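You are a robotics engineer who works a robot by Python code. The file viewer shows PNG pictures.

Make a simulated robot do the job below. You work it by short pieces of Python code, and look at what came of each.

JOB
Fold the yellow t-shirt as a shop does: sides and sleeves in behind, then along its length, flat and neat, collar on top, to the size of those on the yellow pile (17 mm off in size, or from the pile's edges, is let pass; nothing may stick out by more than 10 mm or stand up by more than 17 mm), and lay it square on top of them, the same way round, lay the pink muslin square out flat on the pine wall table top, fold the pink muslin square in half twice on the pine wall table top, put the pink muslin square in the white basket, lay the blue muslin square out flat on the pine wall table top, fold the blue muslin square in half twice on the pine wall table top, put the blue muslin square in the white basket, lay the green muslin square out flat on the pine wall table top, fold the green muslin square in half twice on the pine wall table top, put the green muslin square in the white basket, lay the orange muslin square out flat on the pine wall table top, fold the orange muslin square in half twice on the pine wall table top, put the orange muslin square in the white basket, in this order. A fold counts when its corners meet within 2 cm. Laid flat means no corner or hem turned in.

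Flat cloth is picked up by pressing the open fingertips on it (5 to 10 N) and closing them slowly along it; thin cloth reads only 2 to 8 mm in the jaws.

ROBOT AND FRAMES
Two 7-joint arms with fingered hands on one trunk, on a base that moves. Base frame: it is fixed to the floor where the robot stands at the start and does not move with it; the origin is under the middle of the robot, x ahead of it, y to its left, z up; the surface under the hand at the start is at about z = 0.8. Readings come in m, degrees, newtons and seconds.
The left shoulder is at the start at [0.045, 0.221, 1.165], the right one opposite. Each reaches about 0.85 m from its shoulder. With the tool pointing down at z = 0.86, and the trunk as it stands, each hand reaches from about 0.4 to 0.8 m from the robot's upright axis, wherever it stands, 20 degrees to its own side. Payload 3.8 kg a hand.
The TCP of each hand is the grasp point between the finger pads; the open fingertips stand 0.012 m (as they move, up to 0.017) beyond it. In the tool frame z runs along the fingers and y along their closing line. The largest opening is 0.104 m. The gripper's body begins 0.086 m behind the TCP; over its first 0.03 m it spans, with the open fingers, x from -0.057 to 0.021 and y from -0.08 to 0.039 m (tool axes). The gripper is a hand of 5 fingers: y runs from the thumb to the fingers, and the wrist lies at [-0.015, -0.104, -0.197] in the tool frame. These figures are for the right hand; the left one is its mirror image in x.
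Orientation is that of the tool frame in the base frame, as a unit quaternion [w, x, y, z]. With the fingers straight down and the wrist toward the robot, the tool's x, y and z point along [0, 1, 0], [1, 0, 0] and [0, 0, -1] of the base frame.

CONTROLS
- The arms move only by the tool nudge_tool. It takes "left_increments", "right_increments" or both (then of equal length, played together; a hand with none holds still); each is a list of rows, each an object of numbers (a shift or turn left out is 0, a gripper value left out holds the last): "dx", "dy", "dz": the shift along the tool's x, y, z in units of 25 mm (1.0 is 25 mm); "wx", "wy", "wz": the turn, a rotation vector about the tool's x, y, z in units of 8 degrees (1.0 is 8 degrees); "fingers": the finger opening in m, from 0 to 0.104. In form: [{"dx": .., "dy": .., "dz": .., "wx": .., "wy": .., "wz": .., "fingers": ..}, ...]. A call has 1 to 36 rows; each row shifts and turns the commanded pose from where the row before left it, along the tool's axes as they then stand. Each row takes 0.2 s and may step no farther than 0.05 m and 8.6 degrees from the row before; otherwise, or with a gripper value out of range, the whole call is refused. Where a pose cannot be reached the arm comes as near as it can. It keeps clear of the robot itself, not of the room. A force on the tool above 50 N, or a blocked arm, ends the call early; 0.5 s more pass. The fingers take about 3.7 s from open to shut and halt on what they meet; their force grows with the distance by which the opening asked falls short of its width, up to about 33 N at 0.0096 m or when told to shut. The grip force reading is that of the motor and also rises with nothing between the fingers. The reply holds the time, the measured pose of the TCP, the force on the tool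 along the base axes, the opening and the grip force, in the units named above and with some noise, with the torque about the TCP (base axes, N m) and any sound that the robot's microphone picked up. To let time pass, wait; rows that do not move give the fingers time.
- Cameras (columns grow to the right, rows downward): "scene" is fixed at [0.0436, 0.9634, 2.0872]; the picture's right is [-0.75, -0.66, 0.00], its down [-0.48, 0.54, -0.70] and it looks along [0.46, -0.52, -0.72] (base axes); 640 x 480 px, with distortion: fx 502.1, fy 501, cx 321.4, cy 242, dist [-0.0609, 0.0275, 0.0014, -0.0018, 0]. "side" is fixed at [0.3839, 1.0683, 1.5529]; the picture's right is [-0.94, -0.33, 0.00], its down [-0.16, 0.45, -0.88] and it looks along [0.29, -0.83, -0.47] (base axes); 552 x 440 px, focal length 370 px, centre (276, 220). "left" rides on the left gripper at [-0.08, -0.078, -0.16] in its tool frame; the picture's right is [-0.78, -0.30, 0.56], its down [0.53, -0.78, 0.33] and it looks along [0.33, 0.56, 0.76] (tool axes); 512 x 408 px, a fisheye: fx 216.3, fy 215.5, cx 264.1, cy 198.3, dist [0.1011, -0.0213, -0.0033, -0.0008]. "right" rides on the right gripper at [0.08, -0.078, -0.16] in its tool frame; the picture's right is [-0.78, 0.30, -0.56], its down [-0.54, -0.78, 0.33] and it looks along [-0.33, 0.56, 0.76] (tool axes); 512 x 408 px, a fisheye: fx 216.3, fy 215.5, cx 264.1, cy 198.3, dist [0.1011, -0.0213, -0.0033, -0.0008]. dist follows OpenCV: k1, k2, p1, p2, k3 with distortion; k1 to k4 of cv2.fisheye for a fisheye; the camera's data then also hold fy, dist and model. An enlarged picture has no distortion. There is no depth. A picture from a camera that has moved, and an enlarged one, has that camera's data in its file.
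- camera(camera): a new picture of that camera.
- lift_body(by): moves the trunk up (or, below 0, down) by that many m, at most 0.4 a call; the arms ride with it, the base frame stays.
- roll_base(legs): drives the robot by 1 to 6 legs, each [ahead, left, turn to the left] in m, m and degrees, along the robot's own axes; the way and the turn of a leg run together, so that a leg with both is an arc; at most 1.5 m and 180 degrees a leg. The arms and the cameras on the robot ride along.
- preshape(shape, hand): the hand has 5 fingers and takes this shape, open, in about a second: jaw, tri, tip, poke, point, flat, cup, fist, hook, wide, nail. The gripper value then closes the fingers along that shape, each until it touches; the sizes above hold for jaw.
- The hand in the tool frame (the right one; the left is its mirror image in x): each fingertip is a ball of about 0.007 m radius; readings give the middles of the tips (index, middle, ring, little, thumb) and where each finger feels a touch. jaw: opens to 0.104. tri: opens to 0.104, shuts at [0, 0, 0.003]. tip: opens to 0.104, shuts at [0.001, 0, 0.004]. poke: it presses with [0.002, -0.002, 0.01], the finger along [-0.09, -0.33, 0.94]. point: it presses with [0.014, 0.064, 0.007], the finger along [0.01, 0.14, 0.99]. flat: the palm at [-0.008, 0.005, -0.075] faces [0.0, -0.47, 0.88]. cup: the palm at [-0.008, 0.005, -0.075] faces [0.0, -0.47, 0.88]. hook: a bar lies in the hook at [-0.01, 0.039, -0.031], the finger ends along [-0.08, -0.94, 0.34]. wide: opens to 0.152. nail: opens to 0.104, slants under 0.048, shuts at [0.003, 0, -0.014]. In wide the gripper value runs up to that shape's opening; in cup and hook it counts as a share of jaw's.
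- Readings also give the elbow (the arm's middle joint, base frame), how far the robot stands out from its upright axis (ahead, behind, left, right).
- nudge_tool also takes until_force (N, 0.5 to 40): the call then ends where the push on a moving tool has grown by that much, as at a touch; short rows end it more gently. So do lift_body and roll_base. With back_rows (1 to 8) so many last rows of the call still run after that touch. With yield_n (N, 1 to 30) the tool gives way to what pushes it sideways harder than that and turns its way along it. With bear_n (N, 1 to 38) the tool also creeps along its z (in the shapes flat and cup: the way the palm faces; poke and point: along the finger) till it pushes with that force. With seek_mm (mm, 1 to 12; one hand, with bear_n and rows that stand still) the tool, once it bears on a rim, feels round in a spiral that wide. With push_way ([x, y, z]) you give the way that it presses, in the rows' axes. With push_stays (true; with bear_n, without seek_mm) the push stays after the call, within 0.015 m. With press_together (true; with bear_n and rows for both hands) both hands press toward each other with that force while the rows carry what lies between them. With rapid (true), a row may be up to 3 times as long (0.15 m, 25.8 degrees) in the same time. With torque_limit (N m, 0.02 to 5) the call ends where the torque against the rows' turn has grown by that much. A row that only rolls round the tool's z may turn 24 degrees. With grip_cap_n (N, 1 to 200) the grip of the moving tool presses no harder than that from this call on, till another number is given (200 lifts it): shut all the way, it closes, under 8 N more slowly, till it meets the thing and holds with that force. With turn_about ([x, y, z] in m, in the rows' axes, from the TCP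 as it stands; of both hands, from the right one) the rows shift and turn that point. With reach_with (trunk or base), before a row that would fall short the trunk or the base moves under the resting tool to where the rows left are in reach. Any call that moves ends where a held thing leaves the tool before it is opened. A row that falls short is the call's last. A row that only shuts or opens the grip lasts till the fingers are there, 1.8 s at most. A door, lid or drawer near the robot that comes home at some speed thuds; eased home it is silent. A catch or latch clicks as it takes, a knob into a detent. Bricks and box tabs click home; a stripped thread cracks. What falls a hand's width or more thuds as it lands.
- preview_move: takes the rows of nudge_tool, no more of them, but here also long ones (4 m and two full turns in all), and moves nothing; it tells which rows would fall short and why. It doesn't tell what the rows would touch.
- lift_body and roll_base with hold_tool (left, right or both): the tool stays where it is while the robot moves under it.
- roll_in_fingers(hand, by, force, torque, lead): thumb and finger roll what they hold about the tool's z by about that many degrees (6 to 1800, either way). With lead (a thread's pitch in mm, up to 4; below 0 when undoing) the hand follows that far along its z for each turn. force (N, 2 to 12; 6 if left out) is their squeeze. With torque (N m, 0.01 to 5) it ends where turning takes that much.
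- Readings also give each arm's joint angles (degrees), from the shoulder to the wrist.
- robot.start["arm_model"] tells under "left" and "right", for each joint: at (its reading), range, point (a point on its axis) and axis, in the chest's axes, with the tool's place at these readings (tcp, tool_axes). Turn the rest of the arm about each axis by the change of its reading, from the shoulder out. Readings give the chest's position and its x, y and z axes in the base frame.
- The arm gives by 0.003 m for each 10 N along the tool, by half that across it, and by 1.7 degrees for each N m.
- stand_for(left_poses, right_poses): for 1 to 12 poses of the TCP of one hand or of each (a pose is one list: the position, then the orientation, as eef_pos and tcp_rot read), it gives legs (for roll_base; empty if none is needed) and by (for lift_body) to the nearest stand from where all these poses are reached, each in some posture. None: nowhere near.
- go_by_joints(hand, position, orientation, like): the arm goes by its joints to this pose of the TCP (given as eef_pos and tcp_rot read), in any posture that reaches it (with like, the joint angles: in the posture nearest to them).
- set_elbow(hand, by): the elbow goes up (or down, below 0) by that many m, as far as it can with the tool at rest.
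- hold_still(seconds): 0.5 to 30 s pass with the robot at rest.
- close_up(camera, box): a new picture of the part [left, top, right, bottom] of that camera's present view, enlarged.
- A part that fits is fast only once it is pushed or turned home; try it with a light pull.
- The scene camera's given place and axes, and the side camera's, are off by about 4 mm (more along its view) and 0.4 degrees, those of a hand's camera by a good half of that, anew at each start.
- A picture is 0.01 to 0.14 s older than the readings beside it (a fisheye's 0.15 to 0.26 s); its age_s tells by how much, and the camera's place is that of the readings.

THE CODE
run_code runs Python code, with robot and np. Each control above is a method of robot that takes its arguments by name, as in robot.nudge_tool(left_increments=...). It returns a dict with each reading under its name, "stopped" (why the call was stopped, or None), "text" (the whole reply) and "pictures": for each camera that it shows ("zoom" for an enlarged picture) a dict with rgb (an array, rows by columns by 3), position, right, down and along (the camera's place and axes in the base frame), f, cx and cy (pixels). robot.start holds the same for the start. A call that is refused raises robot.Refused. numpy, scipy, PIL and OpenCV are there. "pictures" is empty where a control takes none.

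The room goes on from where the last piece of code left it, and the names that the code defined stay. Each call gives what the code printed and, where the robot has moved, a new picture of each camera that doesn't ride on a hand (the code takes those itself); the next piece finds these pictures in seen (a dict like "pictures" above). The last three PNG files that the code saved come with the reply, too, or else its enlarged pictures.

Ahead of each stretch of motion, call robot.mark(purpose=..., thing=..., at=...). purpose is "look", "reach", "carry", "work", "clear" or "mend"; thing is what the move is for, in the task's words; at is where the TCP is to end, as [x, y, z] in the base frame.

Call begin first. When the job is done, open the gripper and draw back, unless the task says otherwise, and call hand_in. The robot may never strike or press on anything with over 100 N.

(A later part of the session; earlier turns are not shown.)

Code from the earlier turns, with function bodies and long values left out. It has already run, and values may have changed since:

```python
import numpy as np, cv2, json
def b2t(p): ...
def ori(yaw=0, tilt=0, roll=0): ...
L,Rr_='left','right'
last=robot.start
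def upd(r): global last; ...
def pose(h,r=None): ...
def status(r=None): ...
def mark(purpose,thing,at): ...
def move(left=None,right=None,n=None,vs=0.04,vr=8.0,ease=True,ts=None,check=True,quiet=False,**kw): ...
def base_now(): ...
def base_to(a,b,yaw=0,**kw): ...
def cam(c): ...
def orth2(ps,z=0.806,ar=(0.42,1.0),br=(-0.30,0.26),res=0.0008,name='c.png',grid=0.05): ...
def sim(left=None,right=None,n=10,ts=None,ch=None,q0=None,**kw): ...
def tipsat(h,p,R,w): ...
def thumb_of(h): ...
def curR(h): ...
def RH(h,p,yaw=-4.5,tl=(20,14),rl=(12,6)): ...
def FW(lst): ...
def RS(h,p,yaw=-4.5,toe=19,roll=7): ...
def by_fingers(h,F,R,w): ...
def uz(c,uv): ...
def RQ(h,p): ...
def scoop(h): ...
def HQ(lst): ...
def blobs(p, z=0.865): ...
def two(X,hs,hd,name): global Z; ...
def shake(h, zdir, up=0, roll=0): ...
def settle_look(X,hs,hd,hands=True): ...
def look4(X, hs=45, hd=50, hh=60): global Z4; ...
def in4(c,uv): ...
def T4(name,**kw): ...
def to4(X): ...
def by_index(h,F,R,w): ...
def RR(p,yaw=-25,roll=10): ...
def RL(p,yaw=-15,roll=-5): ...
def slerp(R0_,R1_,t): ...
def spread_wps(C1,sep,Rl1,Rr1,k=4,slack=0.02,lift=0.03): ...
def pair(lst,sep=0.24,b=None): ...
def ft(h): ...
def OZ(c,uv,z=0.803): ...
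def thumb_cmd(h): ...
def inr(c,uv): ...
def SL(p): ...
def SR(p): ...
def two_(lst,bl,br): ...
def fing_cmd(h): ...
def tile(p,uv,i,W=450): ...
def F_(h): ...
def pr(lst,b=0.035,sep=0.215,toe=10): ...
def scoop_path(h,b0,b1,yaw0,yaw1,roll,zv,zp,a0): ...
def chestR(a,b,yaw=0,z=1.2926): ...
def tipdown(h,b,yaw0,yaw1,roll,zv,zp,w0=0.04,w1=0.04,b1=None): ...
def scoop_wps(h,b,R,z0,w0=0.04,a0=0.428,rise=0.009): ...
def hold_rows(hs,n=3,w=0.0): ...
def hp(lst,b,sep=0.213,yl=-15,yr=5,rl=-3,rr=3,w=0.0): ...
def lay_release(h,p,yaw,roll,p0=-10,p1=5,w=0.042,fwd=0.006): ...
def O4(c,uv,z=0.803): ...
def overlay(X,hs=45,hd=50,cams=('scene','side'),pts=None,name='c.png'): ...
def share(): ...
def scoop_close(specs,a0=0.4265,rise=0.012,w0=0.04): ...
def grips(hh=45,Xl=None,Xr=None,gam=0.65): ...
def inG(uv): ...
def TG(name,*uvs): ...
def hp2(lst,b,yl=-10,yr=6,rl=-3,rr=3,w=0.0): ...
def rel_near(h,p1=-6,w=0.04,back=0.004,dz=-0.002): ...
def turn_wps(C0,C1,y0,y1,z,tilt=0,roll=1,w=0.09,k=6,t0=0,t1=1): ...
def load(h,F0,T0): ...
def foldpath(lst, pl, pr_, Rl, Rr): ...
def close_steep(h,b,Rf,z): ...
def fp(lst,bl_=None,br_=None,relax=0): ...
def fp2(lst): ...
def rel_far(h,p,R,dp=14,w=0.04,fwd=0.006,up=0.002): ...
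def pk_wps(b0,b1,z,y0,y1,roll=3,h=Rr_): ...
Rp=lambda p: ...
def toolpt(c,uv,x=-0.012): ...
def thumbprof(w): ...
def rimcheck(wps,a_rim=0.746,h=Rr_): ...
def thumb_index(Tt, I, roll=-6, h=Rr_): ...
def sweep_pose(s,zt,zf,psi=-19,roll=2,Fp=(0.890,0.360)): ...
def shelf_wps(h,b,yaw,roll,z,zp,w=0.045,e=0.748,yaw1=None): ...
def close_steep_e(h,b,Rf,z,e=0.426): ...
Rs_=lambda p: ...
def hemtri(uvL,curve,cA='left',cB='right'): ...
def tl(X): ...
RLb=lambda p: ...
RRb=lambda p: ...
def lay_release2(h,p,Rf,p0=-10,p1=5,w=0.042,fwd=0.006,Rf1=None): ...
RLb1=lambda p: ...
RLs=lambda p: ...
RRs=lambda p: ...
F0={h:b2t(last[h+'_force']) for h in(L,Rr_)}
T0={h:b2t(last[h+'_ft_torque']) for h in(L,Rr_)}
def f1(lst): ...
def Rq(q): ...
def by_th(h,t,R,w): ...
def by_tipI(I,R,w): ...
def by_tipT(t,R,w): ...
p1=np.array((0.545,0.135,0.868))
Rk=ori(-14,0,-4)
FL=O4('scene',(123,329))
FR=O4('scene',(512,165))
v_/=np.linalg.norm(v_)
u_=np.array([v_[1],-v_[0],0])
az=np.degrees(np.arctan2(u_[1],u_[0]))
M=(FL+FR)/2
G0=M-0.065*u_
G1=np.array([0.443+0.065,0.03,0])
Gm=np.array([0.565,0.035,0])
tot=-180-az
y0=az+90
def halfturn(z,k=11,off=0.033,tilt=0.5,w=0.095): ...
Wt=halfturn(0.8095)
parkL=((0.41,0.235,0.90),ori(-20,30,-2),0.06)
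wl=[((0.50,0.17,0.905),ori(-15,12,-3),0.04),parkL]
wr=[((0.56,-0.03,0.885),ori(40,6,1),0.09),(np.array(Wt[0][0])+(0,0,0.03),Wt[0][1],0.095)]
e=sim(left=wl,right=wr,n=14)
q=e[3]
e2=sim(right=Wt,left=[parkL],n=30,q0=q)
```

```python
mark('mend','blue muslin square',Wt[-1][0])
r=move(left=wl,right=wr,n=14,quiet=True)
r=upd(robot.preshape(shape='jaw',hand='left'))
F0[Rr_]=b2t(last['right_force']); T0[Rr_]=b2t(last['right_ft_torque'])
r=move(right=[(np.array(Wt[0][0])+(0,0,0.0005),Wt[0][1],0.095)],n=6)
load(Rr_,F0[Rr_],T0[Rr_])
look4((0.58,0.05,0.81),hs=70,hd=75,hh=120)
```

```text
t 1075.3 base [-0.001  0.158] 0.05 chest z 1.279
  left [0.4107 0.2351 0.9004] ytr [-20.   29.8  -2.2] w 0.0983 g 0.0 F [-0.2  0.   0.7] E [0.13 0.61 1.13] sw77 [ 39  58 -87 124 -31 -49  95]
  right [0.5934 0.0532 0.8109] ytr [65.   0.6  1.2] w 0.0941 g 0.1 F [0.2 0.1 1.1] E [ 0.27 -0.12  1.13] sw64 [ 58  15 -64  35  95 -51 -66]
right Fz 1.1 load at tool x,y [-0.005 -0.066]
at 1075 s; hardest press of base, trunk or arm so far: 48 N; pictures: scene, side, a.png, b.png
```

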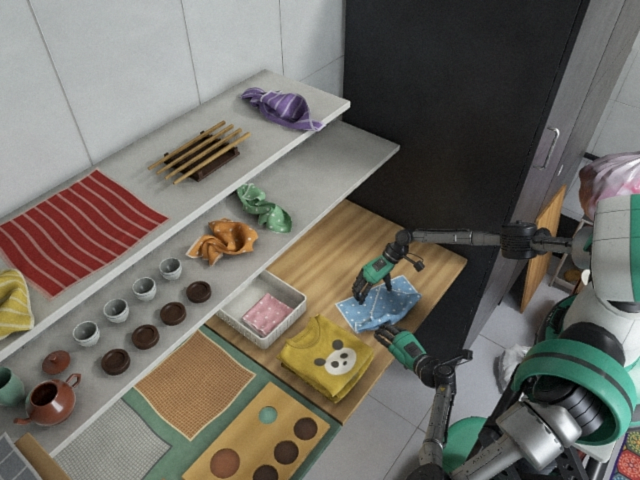

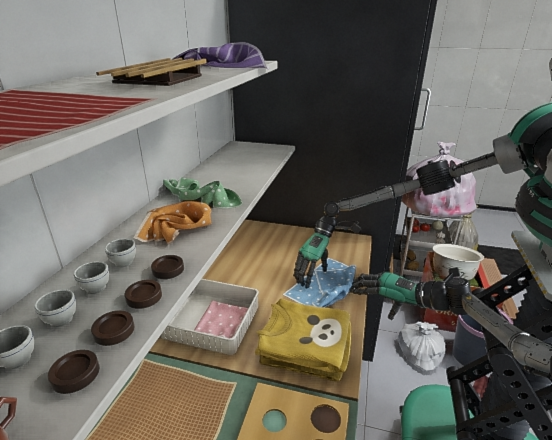

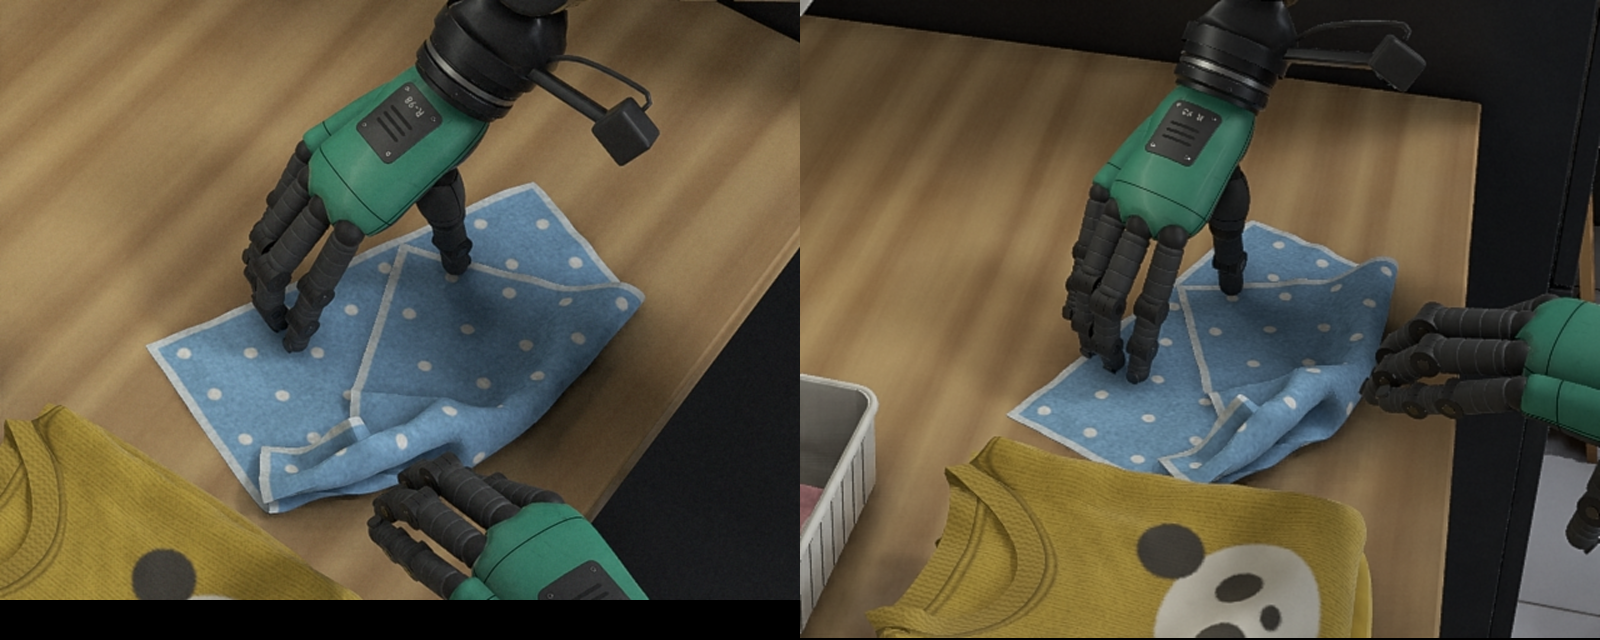

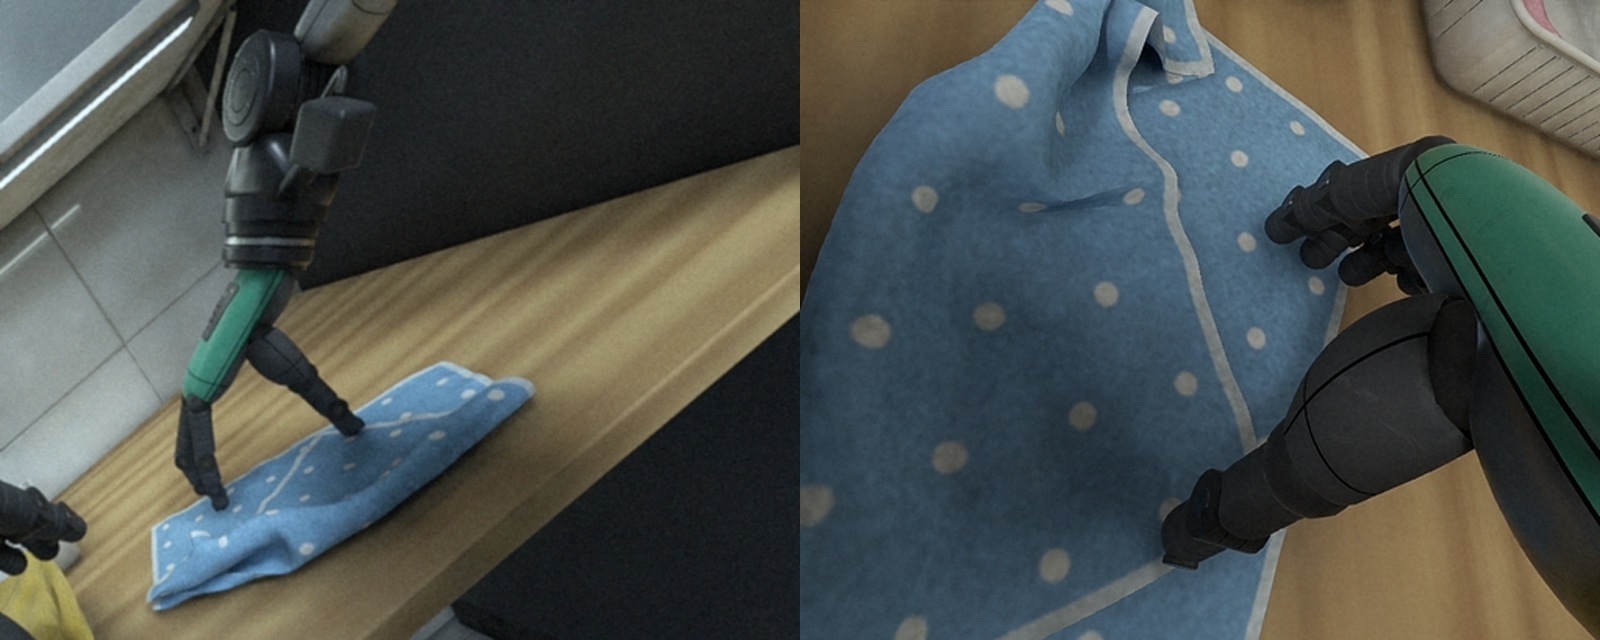

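```python
Wt=halfturn(0.8078,k=12,tilt=-0.5)
r=move(right=[Wt[0]],n=3,quiet=True); load(Rr_,F0[Rr_],T0[Rr_])
r=move(right=Wt[1:7],n=16,ease=False,bear_n=6); load(Rr_,F0[Rr_],T0[Rr_])
look4((0.56,0.04,0.81),hs=70,hd=75,hh=120)
```

```text
right Fz 5.6 load at tool x,y [-0.007  0.039]
t 1079.9 base [-0.001  0.158] 0.05 chest z 1.279
  left [0.4103 0.2356 0.9003] ytr [-20.   29.8  -2.2] w 0.0983 g 0.0 F [-0.2  0.   0.7] E [0.13 0.61 1.13] sw77 [ 39  58 -87 124 -32 -49  95]
  right [0.5594 0.0029 0.8126] ytr [-12.2   0.    0.7] w 0.0941 g 0.1 F [1.4 0.7 5.1] E [ 0.21 -0.19  1.09] sw64 [ 44  31 -65  79  17 -60  68]
right Fz 5.1 load at tool x,y [-0.012  0.055]
at 1080 s; hardest press of base, trunk or arm so far: 48 N; pictures: scene, side, a.png, b.png
```

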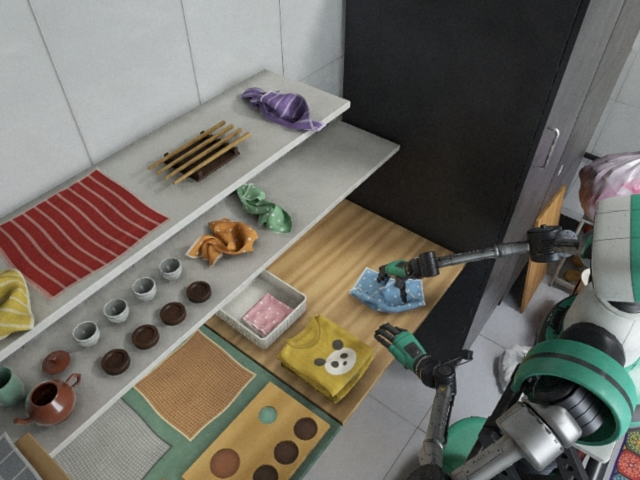

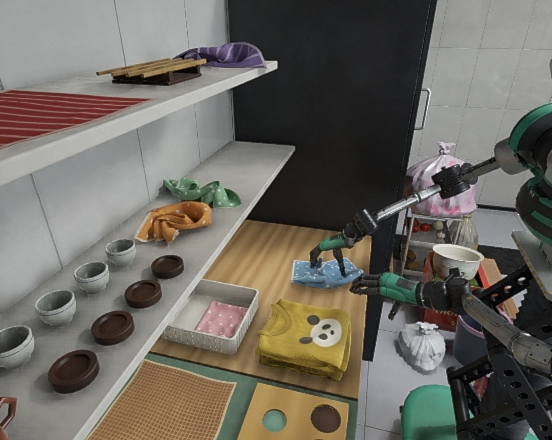

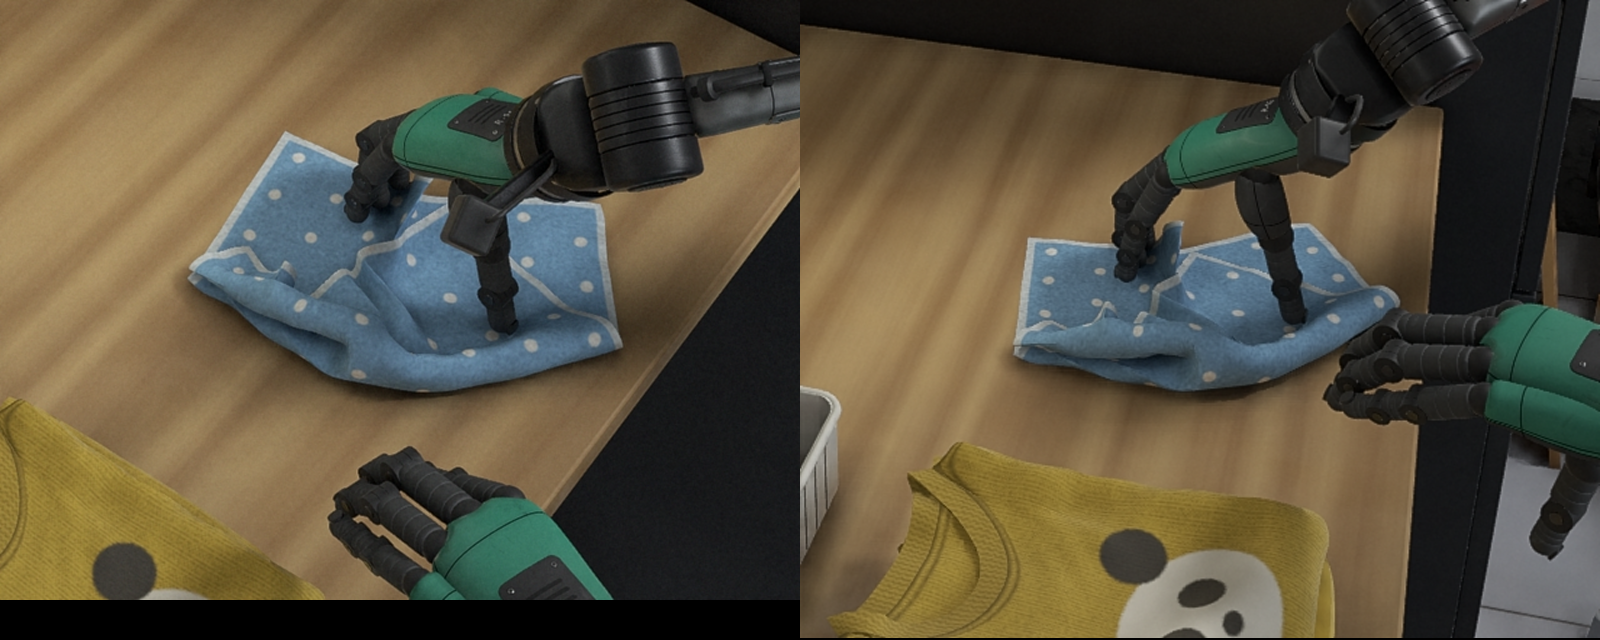

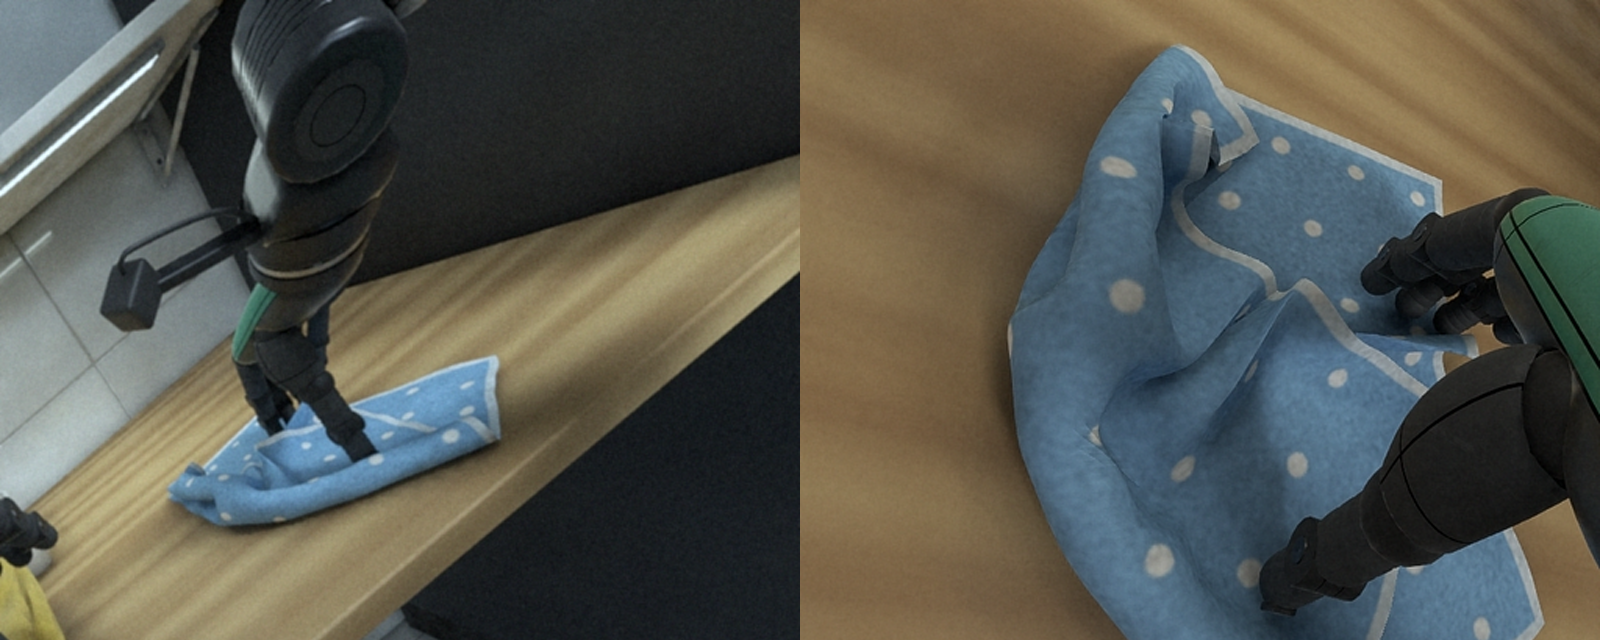

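```python
O4('scene',(286,131)); O4('scene',(602,205)); O4('scene',(621,350),0.81); O4('scene',(189,270),0.815)
p_=pose(Rr_)[0]
r=move(right=[((p_[0],p_[1],0.8098),ori(-12.5,1.6,1),0.095)],n=3); load(Rr_,F0[Rr_],T0[Rr_])
```

```text
scene (286, 131) [ 0.6855 -0.034   0.803 ]
scene (602, 205) [ 0.5059 -0.0991  0.803 ]
scene (621, 350) [ 0.443  -0.0072  0.81  ]
scene (189, 270) [0.6652 0.0968 0.815 ]
t 1080.9 base [-0.001  0.158] 0.05 chest z 1.279
  left [0.4102 0.2354 0.9004] ytr [-20.   29.8  -2.2] w 0.0983 g 0.0 F [-0.2  0.   0.8] E [0.13 0.61 1.13] sw77 [ 39  58 -87 124 -32 -49  95]
  right [0.5587 0.0023 0.8119] ytr [-12.9   1.    0.5] w 0.0945 g 0.0 F [0.9 0.6 5.1] E [ 0.2  -0.19  1.09] sw64 [ 43  31 -66  80  15 -61  70]
right Fz 5.1 load at tool x,y [-0.008  0.023]
at 1081 s; hardest press of base, trunk or arm so far: 48 N; pictures: scene, side
```

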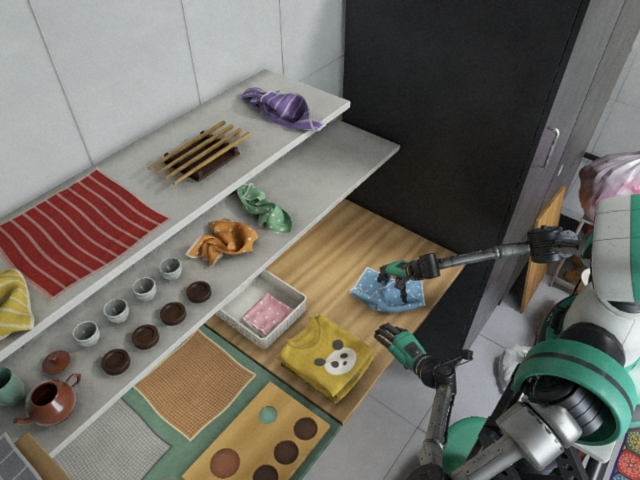

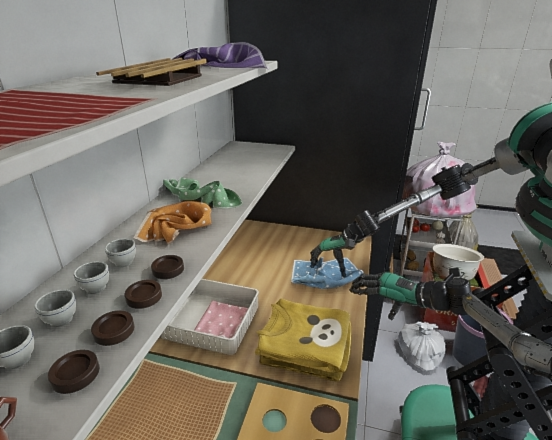

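```python
def seg(c0,c1,y0,y1,z,tilt,k=4): return [((c0[0]+(c1[0]-c0[0])*t,c0[1]+(c1[1]-c0[1])*t,z),ori(y0+(y1-y0)*t,tilt,1),0.095) for t in np.linspace(0,1,k+1)[1:]]
Wa=seg((0.559,0.002),(0.556,0.014),-12.5,-52,0.8095,2.0); Wb=seg((0.556,0.014),(0.55,0.025),-52,-90,0.8095,2.0)
e=sim(right=Wa+Wb,n=16)
r=move(right=Wa,n=8,ease=False); load(Rr_,F0[Rr_],T0[Rr_])
look4((0.56,0.02,0.81),hs=70,hd=75,hh=120)
```

```text
err {'right': 0.0001} arm-arm (0.104, 'knuck', 'wrist', 12) {}
   right [ 54.  -7. -52.  29.   3. -95. 124.] sw40 E [ 0.26 -0.01  1.12]
t 1083.2 base [-0.001  0.158] 0.05 chest z 1.279
  left [0.4101 0.235  0.9003] ytr [-20.   29.8  -2.2] w 0.0983 g 0.1 F [-0.2  0.   0.6] E [0.13 0.61 1.13] sw77 [ 39  58 -87 124 -32 -49  95]
  right [0.5548 0.0141 0.8118] ytr [-51.9   1.4   0.8] w 0.0945 g 0.1 F [-0.2 -1.   5.3] E [ 0.22 -0.12  1.07] sw51 [ 44  15 -61  67   4 -86  99]
right Fz 5.3 load at tool x,y [-0.004 -0.055]
at 1083 s; hardest press of base, trunk or arm so far: 48 N; pictures: scene, side, a.png, b.png
```

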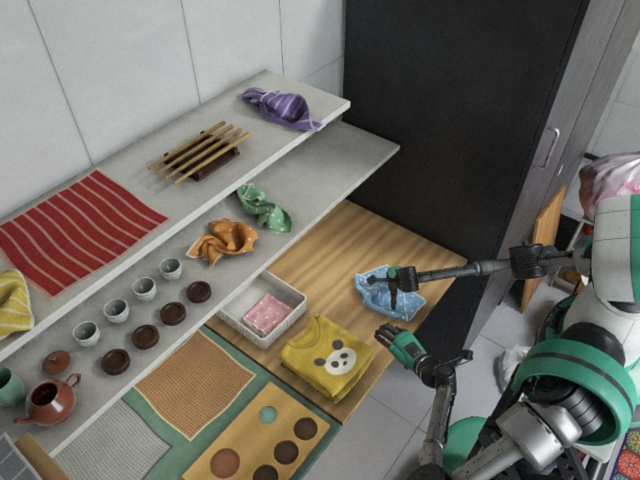

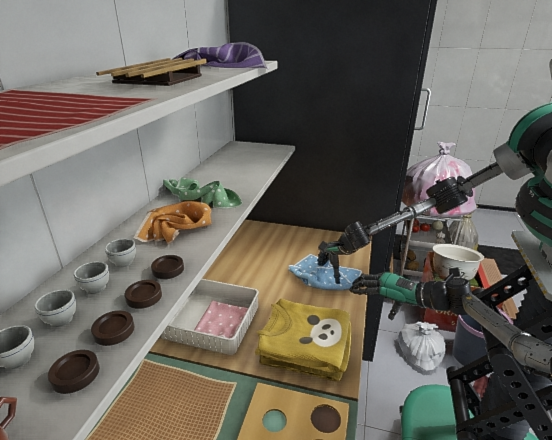

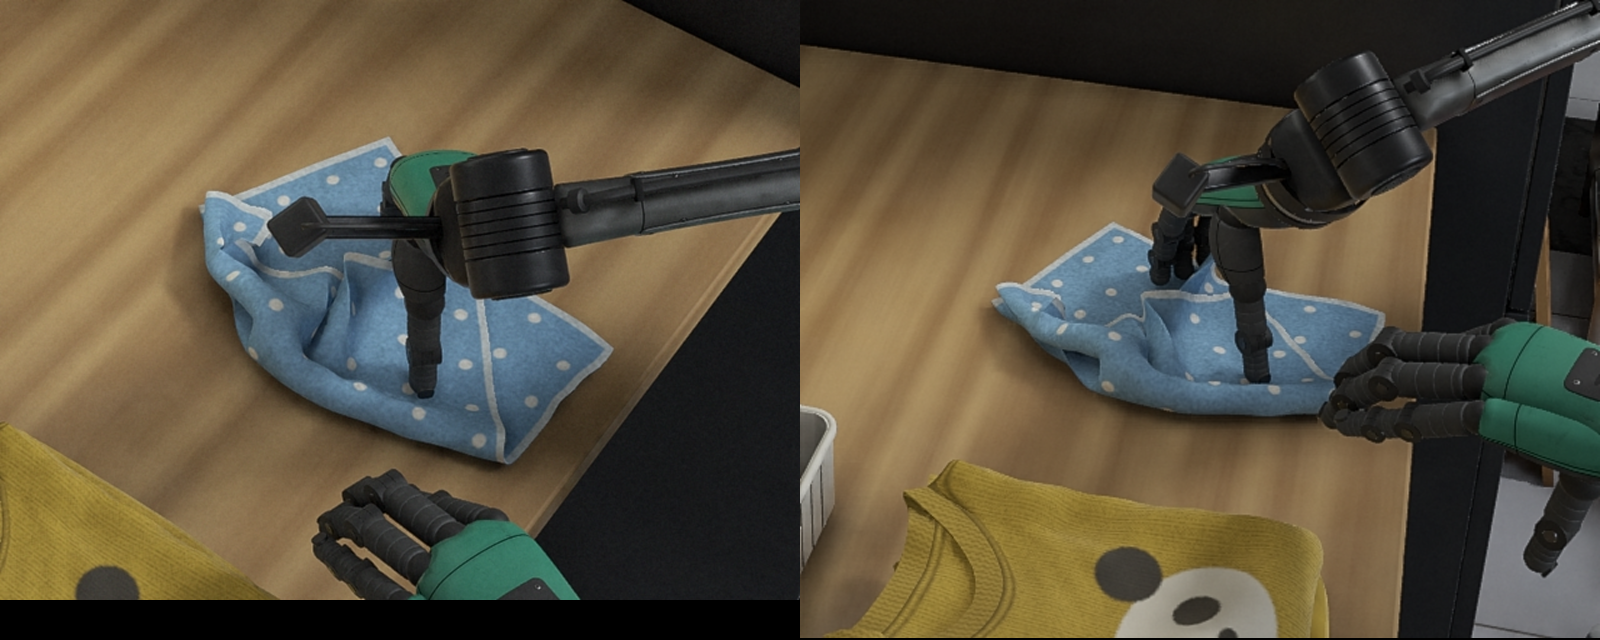

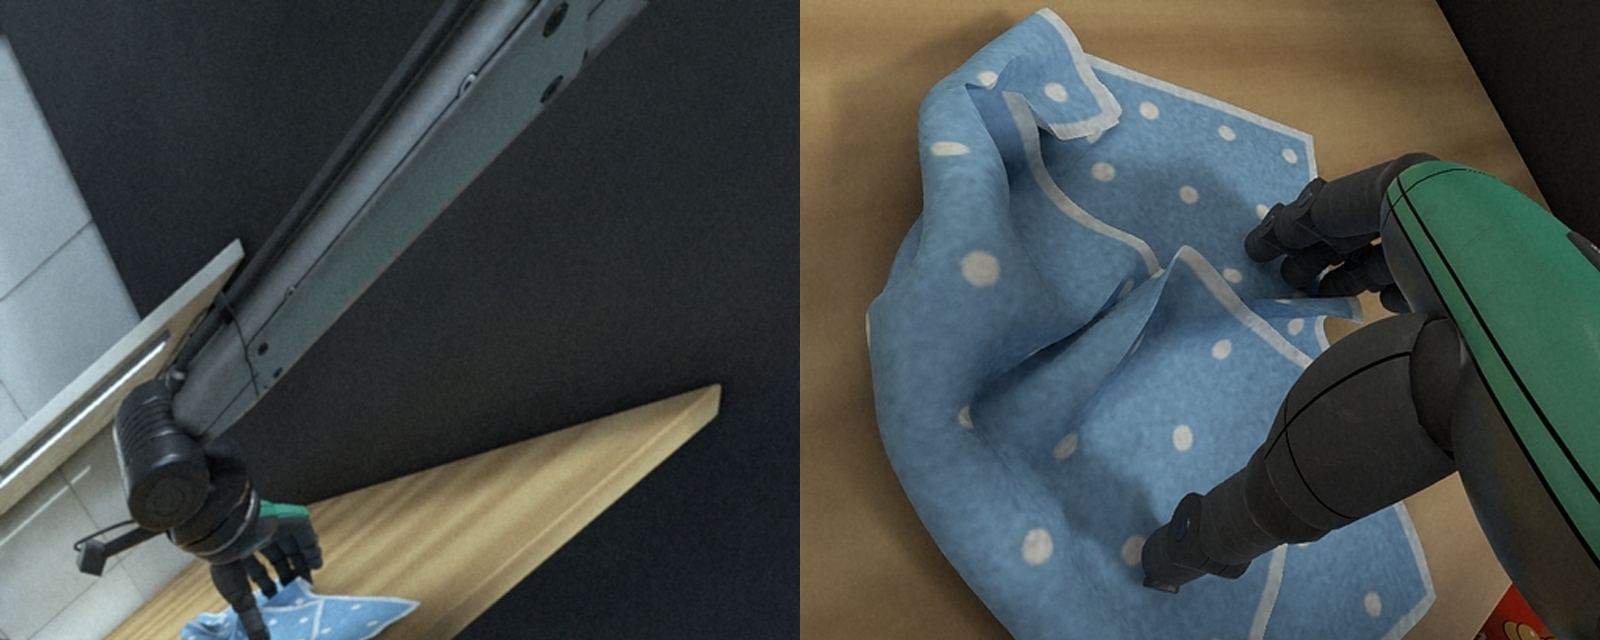

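```python
Wb=[((0.556,0.014,0.809),ori(-53,0.8,1),0.095)]+seg((0.556,0.014),(0.55,0.025),-53,-90,0.809,0.4)
r=move(right=Wb,n=10,ease=False,ts=[0.15,0.36,0.57,0.79,1]); load(Rr_,F0[Rr_],T0[Rr_])
look4((0.55,0.02,0.81),hs=70,hd=75,hh=120)
```

```text
t 1085.7 base [-0.001  0.158] 0.05 chest z 1.278
  left [0.4103 0.2353 0.9001] ytr [-20.   29.8  -2.2] w 0.0983 g 0.1 F [-0.2 -0.1  0.9] E [0.13 0.61 1.13] sw77 [ 39  58 -87 124 -31 -49  95]
  right [0.5502 0.0252 0.8115] ytr [-89.9   0.9   1.3] w 0.0927 g 0.1 F [ 0.3 -0.4  2.6] E [ 0.26 -0.02  1.11] sw46 [ 54  -4 -58  34  10 -96 126]
right Fz 2.6 load at tool x,y [-0.028 -0.041]
at 1086 s; hardest press of base, trunk or arm so far: 48 N; pictures: scene, side, a.png, b.png
```

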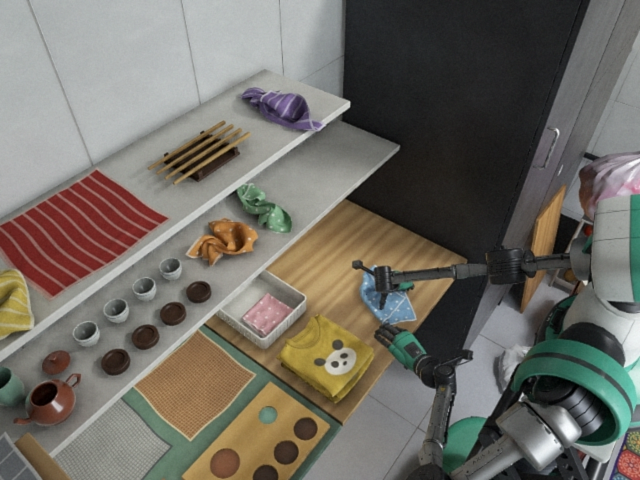

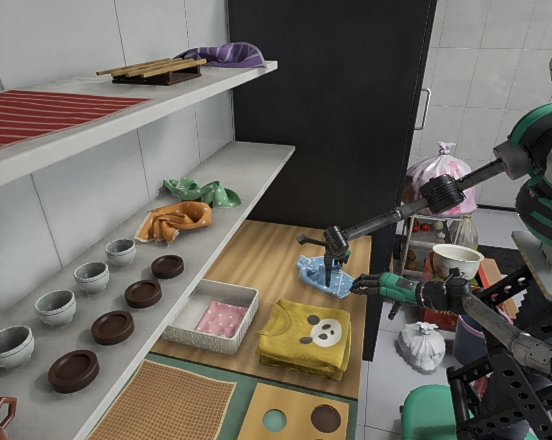

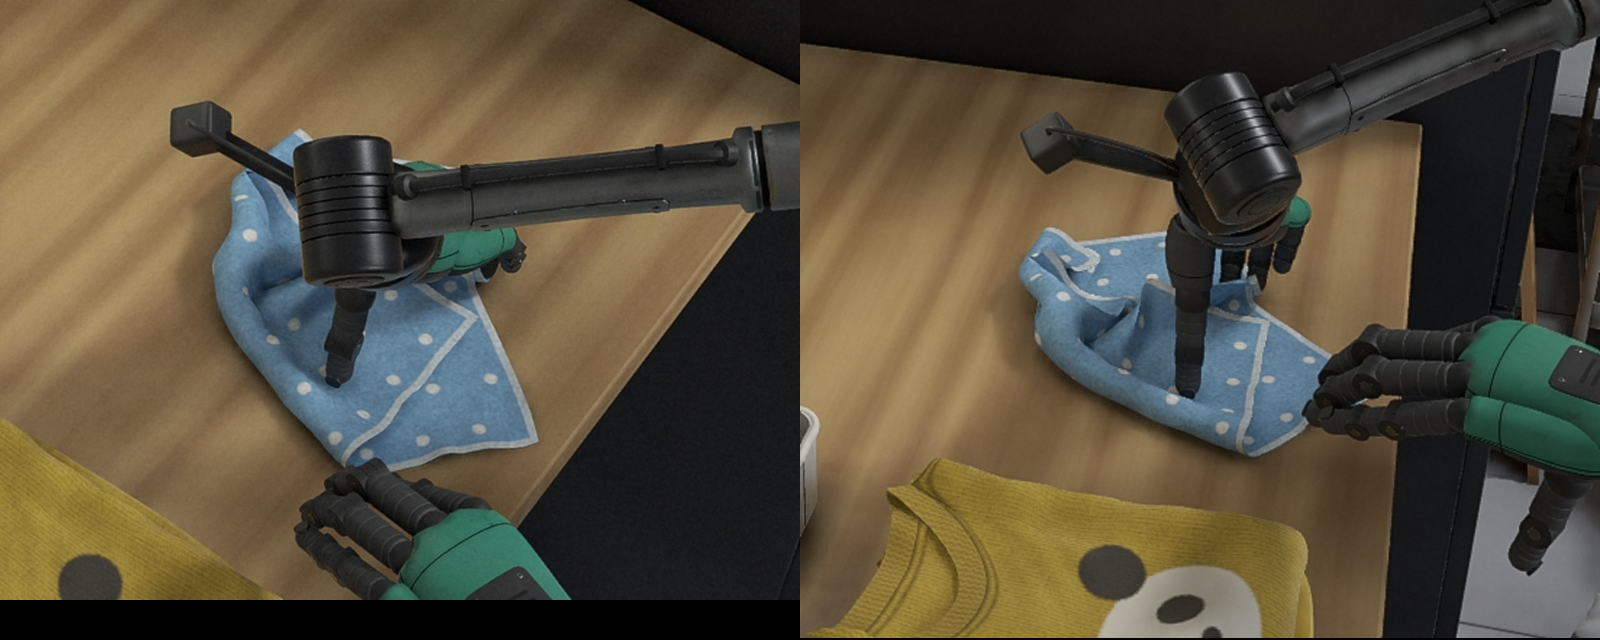

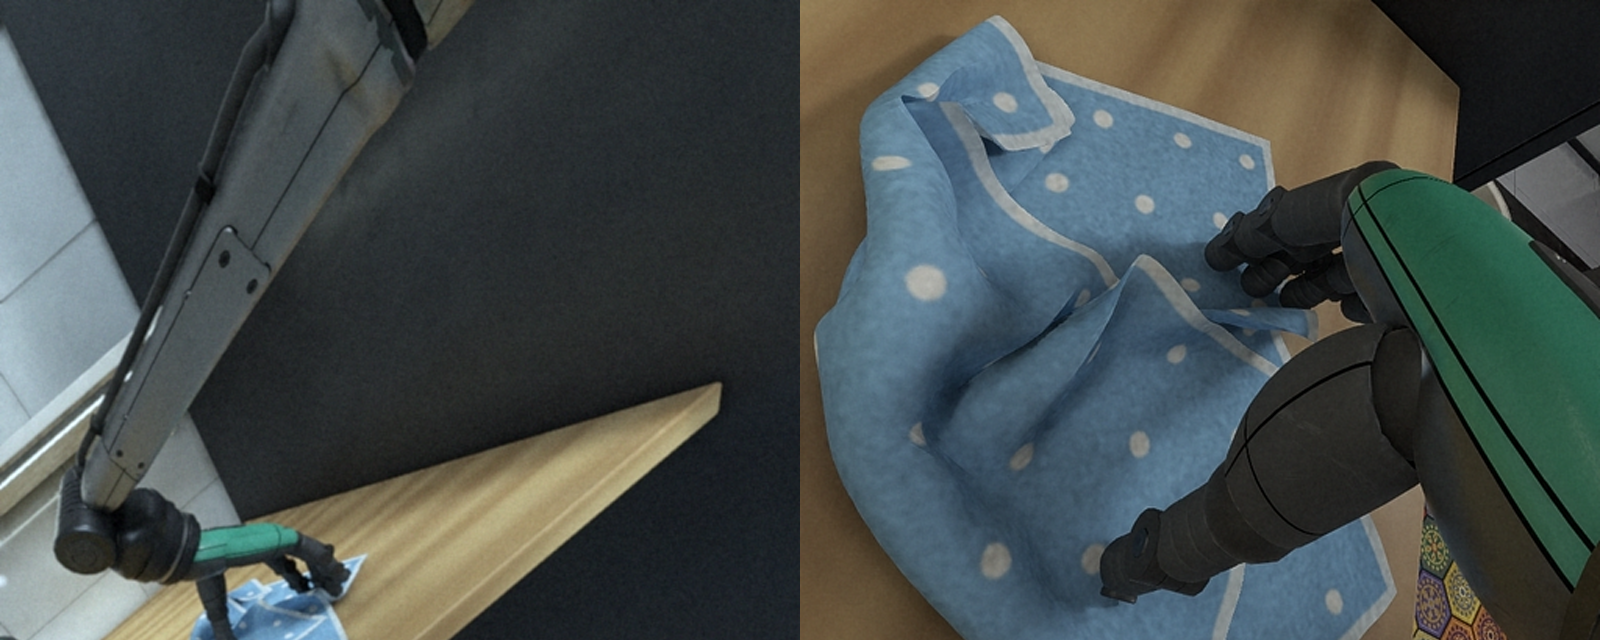

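```python
CL=O4('scene',(538,442)); O4('right',(1396,593)); O4('scene',(490,318)); O4('scene',(390,470))
CR=O4('right',(1270,140)); O4('right',(1040,61)); O4('right',(1270,185)); O4('left',(365,555))
B1=np.array([-0.05,0.135]); dB=np.array([*(base_now()[:2]-B1),0])
FRp=np.array((CR[0]+0.028,CR[1]+0.026,0.8075)); FLp=np.array((CL[0]+0.036,CL[1]+0.003,0.8035))
Rr0=ori(10,-4,3); Rl0=ori(-8,40,10)
preR=by_fingers(Rr_,FRp+(0,0,0.05)+dB,Rr0,0.04); preL=by_index(L,FLp+(0,0.03,0.12)+dB,Rl0,0.075)
wr=[((0.55,0.02,0.85),ori(-80,0,1),0.08),((0.57,-0.03,0.875),ori(-35,0,2),0.055),preR]; wl=[parkL,parkL,preL]
e=sim(left=wl,right=wr,n=16,ts=[0.2,0.6,1]); print({k:v for k,v in e[2].items() if v[0]<0.06})
ch=chestR(*B1,0,1.279)
dl=[by_index(L,FLp,Rl0,0.075),by_index(L,(0.468,0.135,0.8035),Rl0,0.07)]; dr=[by_fingers(Rr_,FRp,Rr0,0.04),by_fingers(Rr_,(0.474,-0.08,0.8075),Rr0,0.045)]
e2=sim(left=dl,right=dr,n=14,ch=ch,q0=e[3]); print({k:v for k,v in e2[2].items() if v[0]<0.06}); print(tipsat(L,*dl[0]))
```

```text
scene (538, 442) [0.439  0.0522 0.803 ]
right (1396, 593) [0.4442 0.0511 0.803 ]
scene (490, 318) [ 0.5037 -0.006   0.803 ]
scene (390, 470) [0.4935 0.1174 0.803 ]
right (1270, 140) [ 0.5537 -0.1038  0.803 ]
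right (1040, 61) [ 0.6487 -0.0577  0.803 ]
right (1270, 185) [ 0.5462 -0.0802  0.803 ]
left (365, 555) [ 0.5386 -0.0954  0.803 ]
err {'left': 0.0001, 'right': 0.0001} arm-arm (0.113, 'palm', 'cam', 15) {}
   left [ 40.  23. -86.  98. -39. -70.  85.] sw57 E [0.2  0.46 1.06]
   right [ 54.  38. -65.  69.  53. -48.  22.] sw72 E [ 0.22 -0.22  1.14]
{('right', 'table'): (0.051, 'knuck', 0)}
err {'left': 0.0002, 'right': 0.0002} arm-arm (0.105, 'palm', 'cam', 2) {}
   left [ 35.  22. -92.  79. -52. -63. 105.] sw64 E [0.13 0.44 1.04]
   right [ 40.  52. -66.  93.  39. -44.  40.] sw78 E [ 0.1  -0.3   1.13]
{('left', 'table'): (0.014, 'knuck', 8), ('left', 'pile'): (0.058, 'knuck', 13), ('right', 'table'): (0.035, 'knuck', 3)}
[[0.475 0.055 0.804]
 [0.477 0.072 0.806]
 [0.478 0.088 0.813]
 [0.469 0.102 0.826]
 [0.408 0.08  0.749]]
at 1086 s; hardest press of base, trunk or arm so far: 48 N; pictures: none, as the robot has not moved
```

```python
FRp=np.array((0.563,-0.068,0.8075)); FLp=np.array((0.478,0.052,0.8035))
Rr0=ori(30,-4,3)
preR=by_fingers(Rr_,FRp+(0,0,0.05)+dB,Rr0,0.04); preL=by_index(L,FLp+(0,0.03,0.12)+dB,Rl0,0.075)
wr=[((0.55,0.02,0.85),ori(-80,0,1),0.08),((0.57,-0.02,0.875),ori(-25,0,2),0.055),preR]; wl=[parkL,parkL,preL]
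e=sim(left=wl,right=wr,n=18,ts=[0.2,0.6,1])
mark('mend','blue muslin square',FRp)
r=move(left=wl,right=wr,n=18,ts=[0.2,0.6,1],quiet=True)
r=base_to(*B1,0)
look4((0.53,0.0,0.81),hs=65,hd=70,hh=120)
```

```text
err {'left': 0, 'right': 0.0001} arm-arm (0.115, 'knuck', 'wrist', 0) {}
   left [ 41.  22. -86.  97. -39. -70.  85.] sw57 E [0.2  0.46 1.06]
   right [ 56.  40. -67.  67.  73. -46.  -9.] sw75 E [ 0.22 -0.23  1.14]
t 1093.0 base [-0.048  0.134] 0.05 chest z 1.279
  left [0.4434 0.0988 0.8991] ytr [-7.9 40.3 10. ] w 0.0763 g 0.1 F [-0.7  0.3  0.3] E [0.15 0.44 1.06] sw57 [ 41  22 -86  96 -39 -70  86]
  right [ 0.5393 -0.0806  0.86  ] ytr [29.7 -3.8  3.4] w 0.0413 g 0.0 F [ 0.6  0.3 -0.1] E [ 0.17 -0.25  1.14] sw75 [ 55  40 -67  67  74 -45  -9]
at 1093 s; hardest press of base, trunk or arm so far: 48 N; pictures: scene, side, a.png, b.png
```

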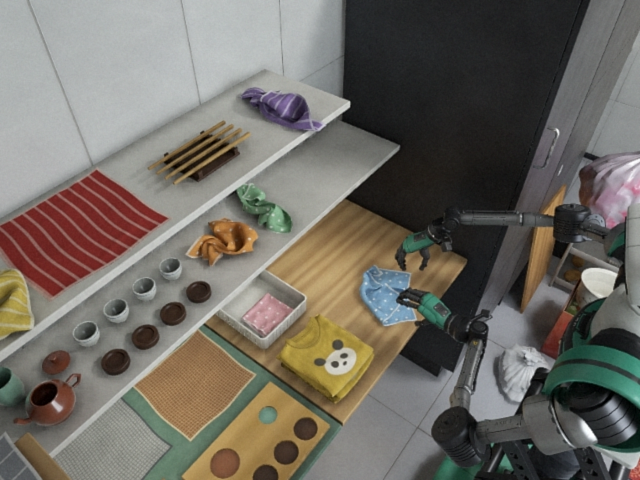

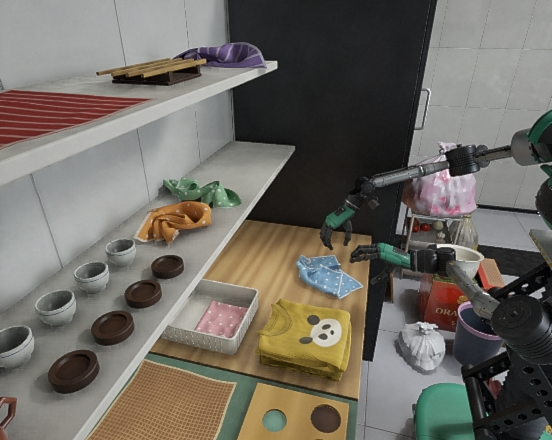

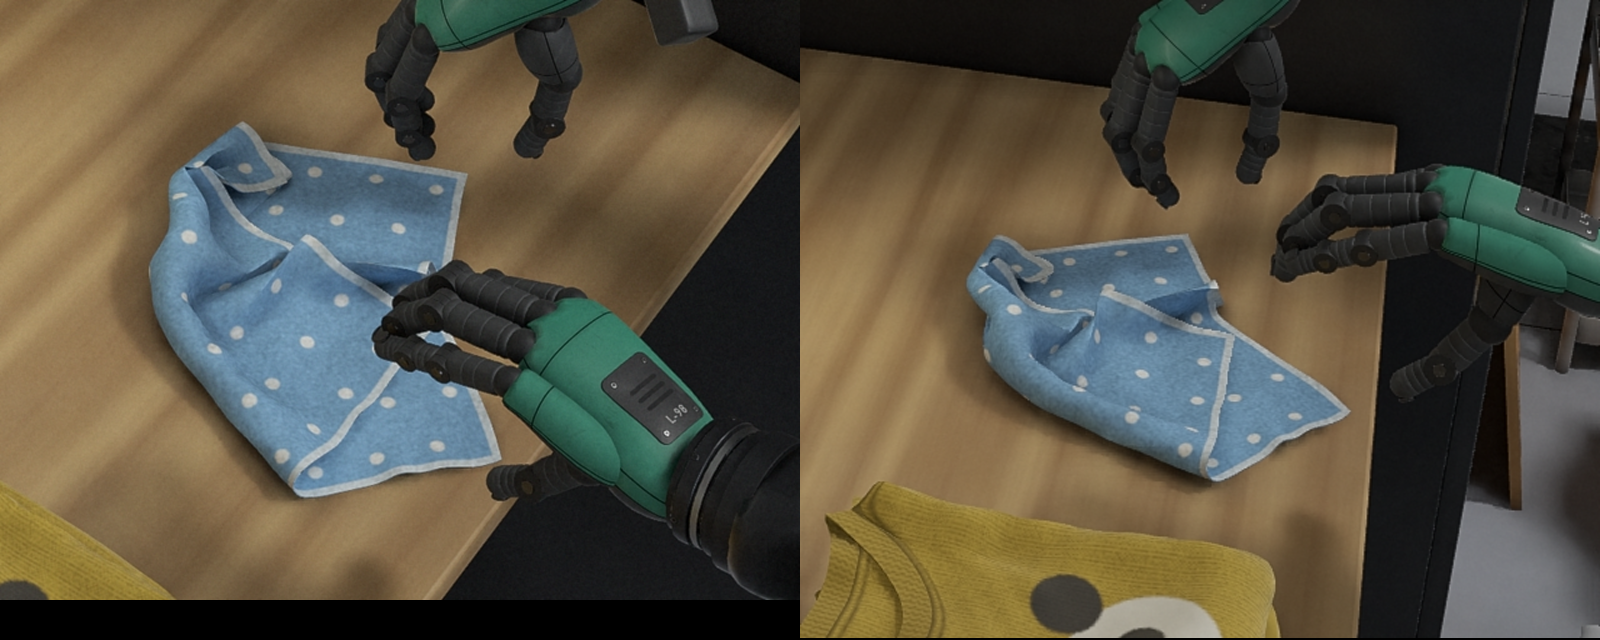

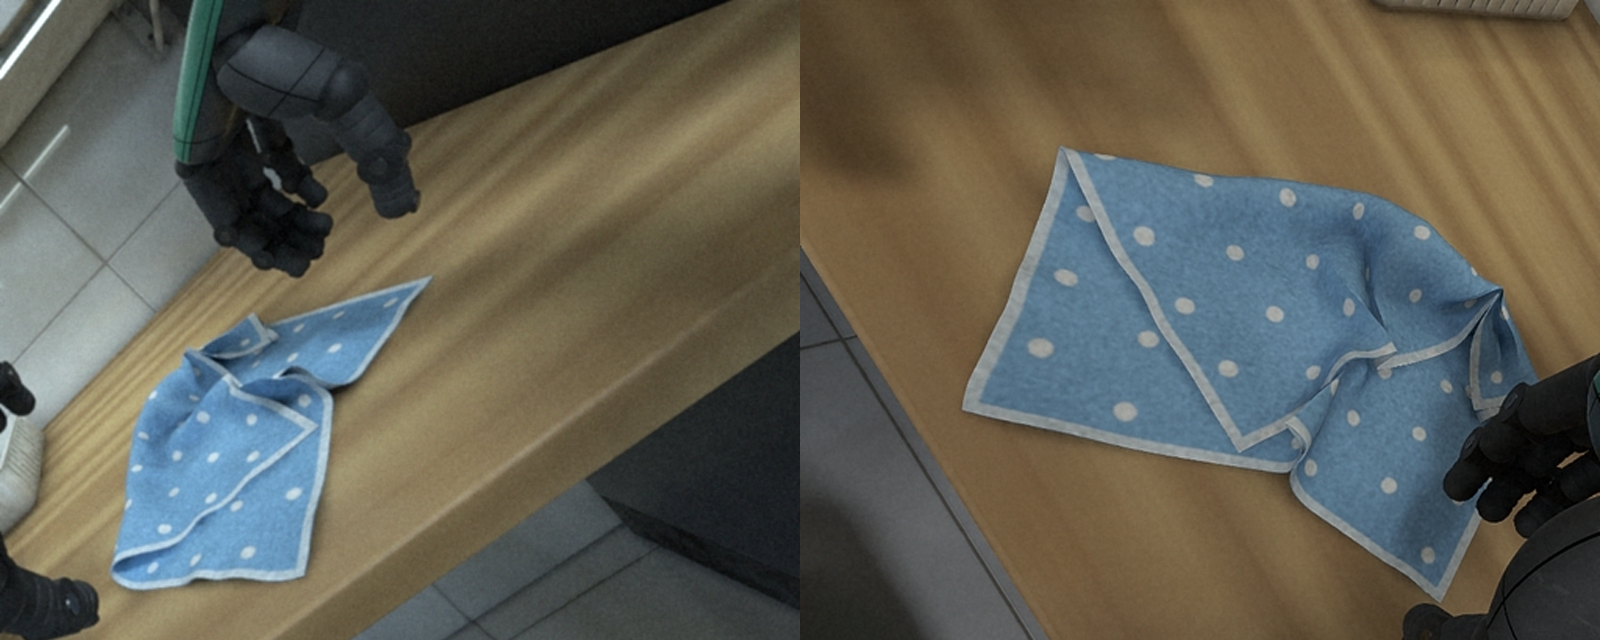

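```python
import inspect
status()
look4((0.52,-0.01,0.803),60,65,90)
im=orth2([cam('scene')],0.803,(0.40,0.80),(-0.25,0.22),0.0005,grid=0.05) if False else None
```

```text
t 1093.0 base [-0.048  0.134] 0.05 chest z 1.279
  left [0.4434 0.0988 0.8991] ytr [-7.9 40.3 10. ] w 0.0763 g 0.1 F [-0.7  0.3  0.3] E [0.15 0.44 1.06] sw57 [ 41  22 -86  96 -39 -70  86]
  right [ 0.5393 -0.0806  0.86  ] ytr [29.7 -3.8  3.4] w 0.0413 g 0.0 F [ 0.6  0.3 -0.1] E [ 0.17 -0.25  1.14] sw75 [ 55  40 -67  67  74 -45  -9]
at 1093 s; hardest press of base, trunk or arm so far: 48 N; pictures: a.png, b.png
```

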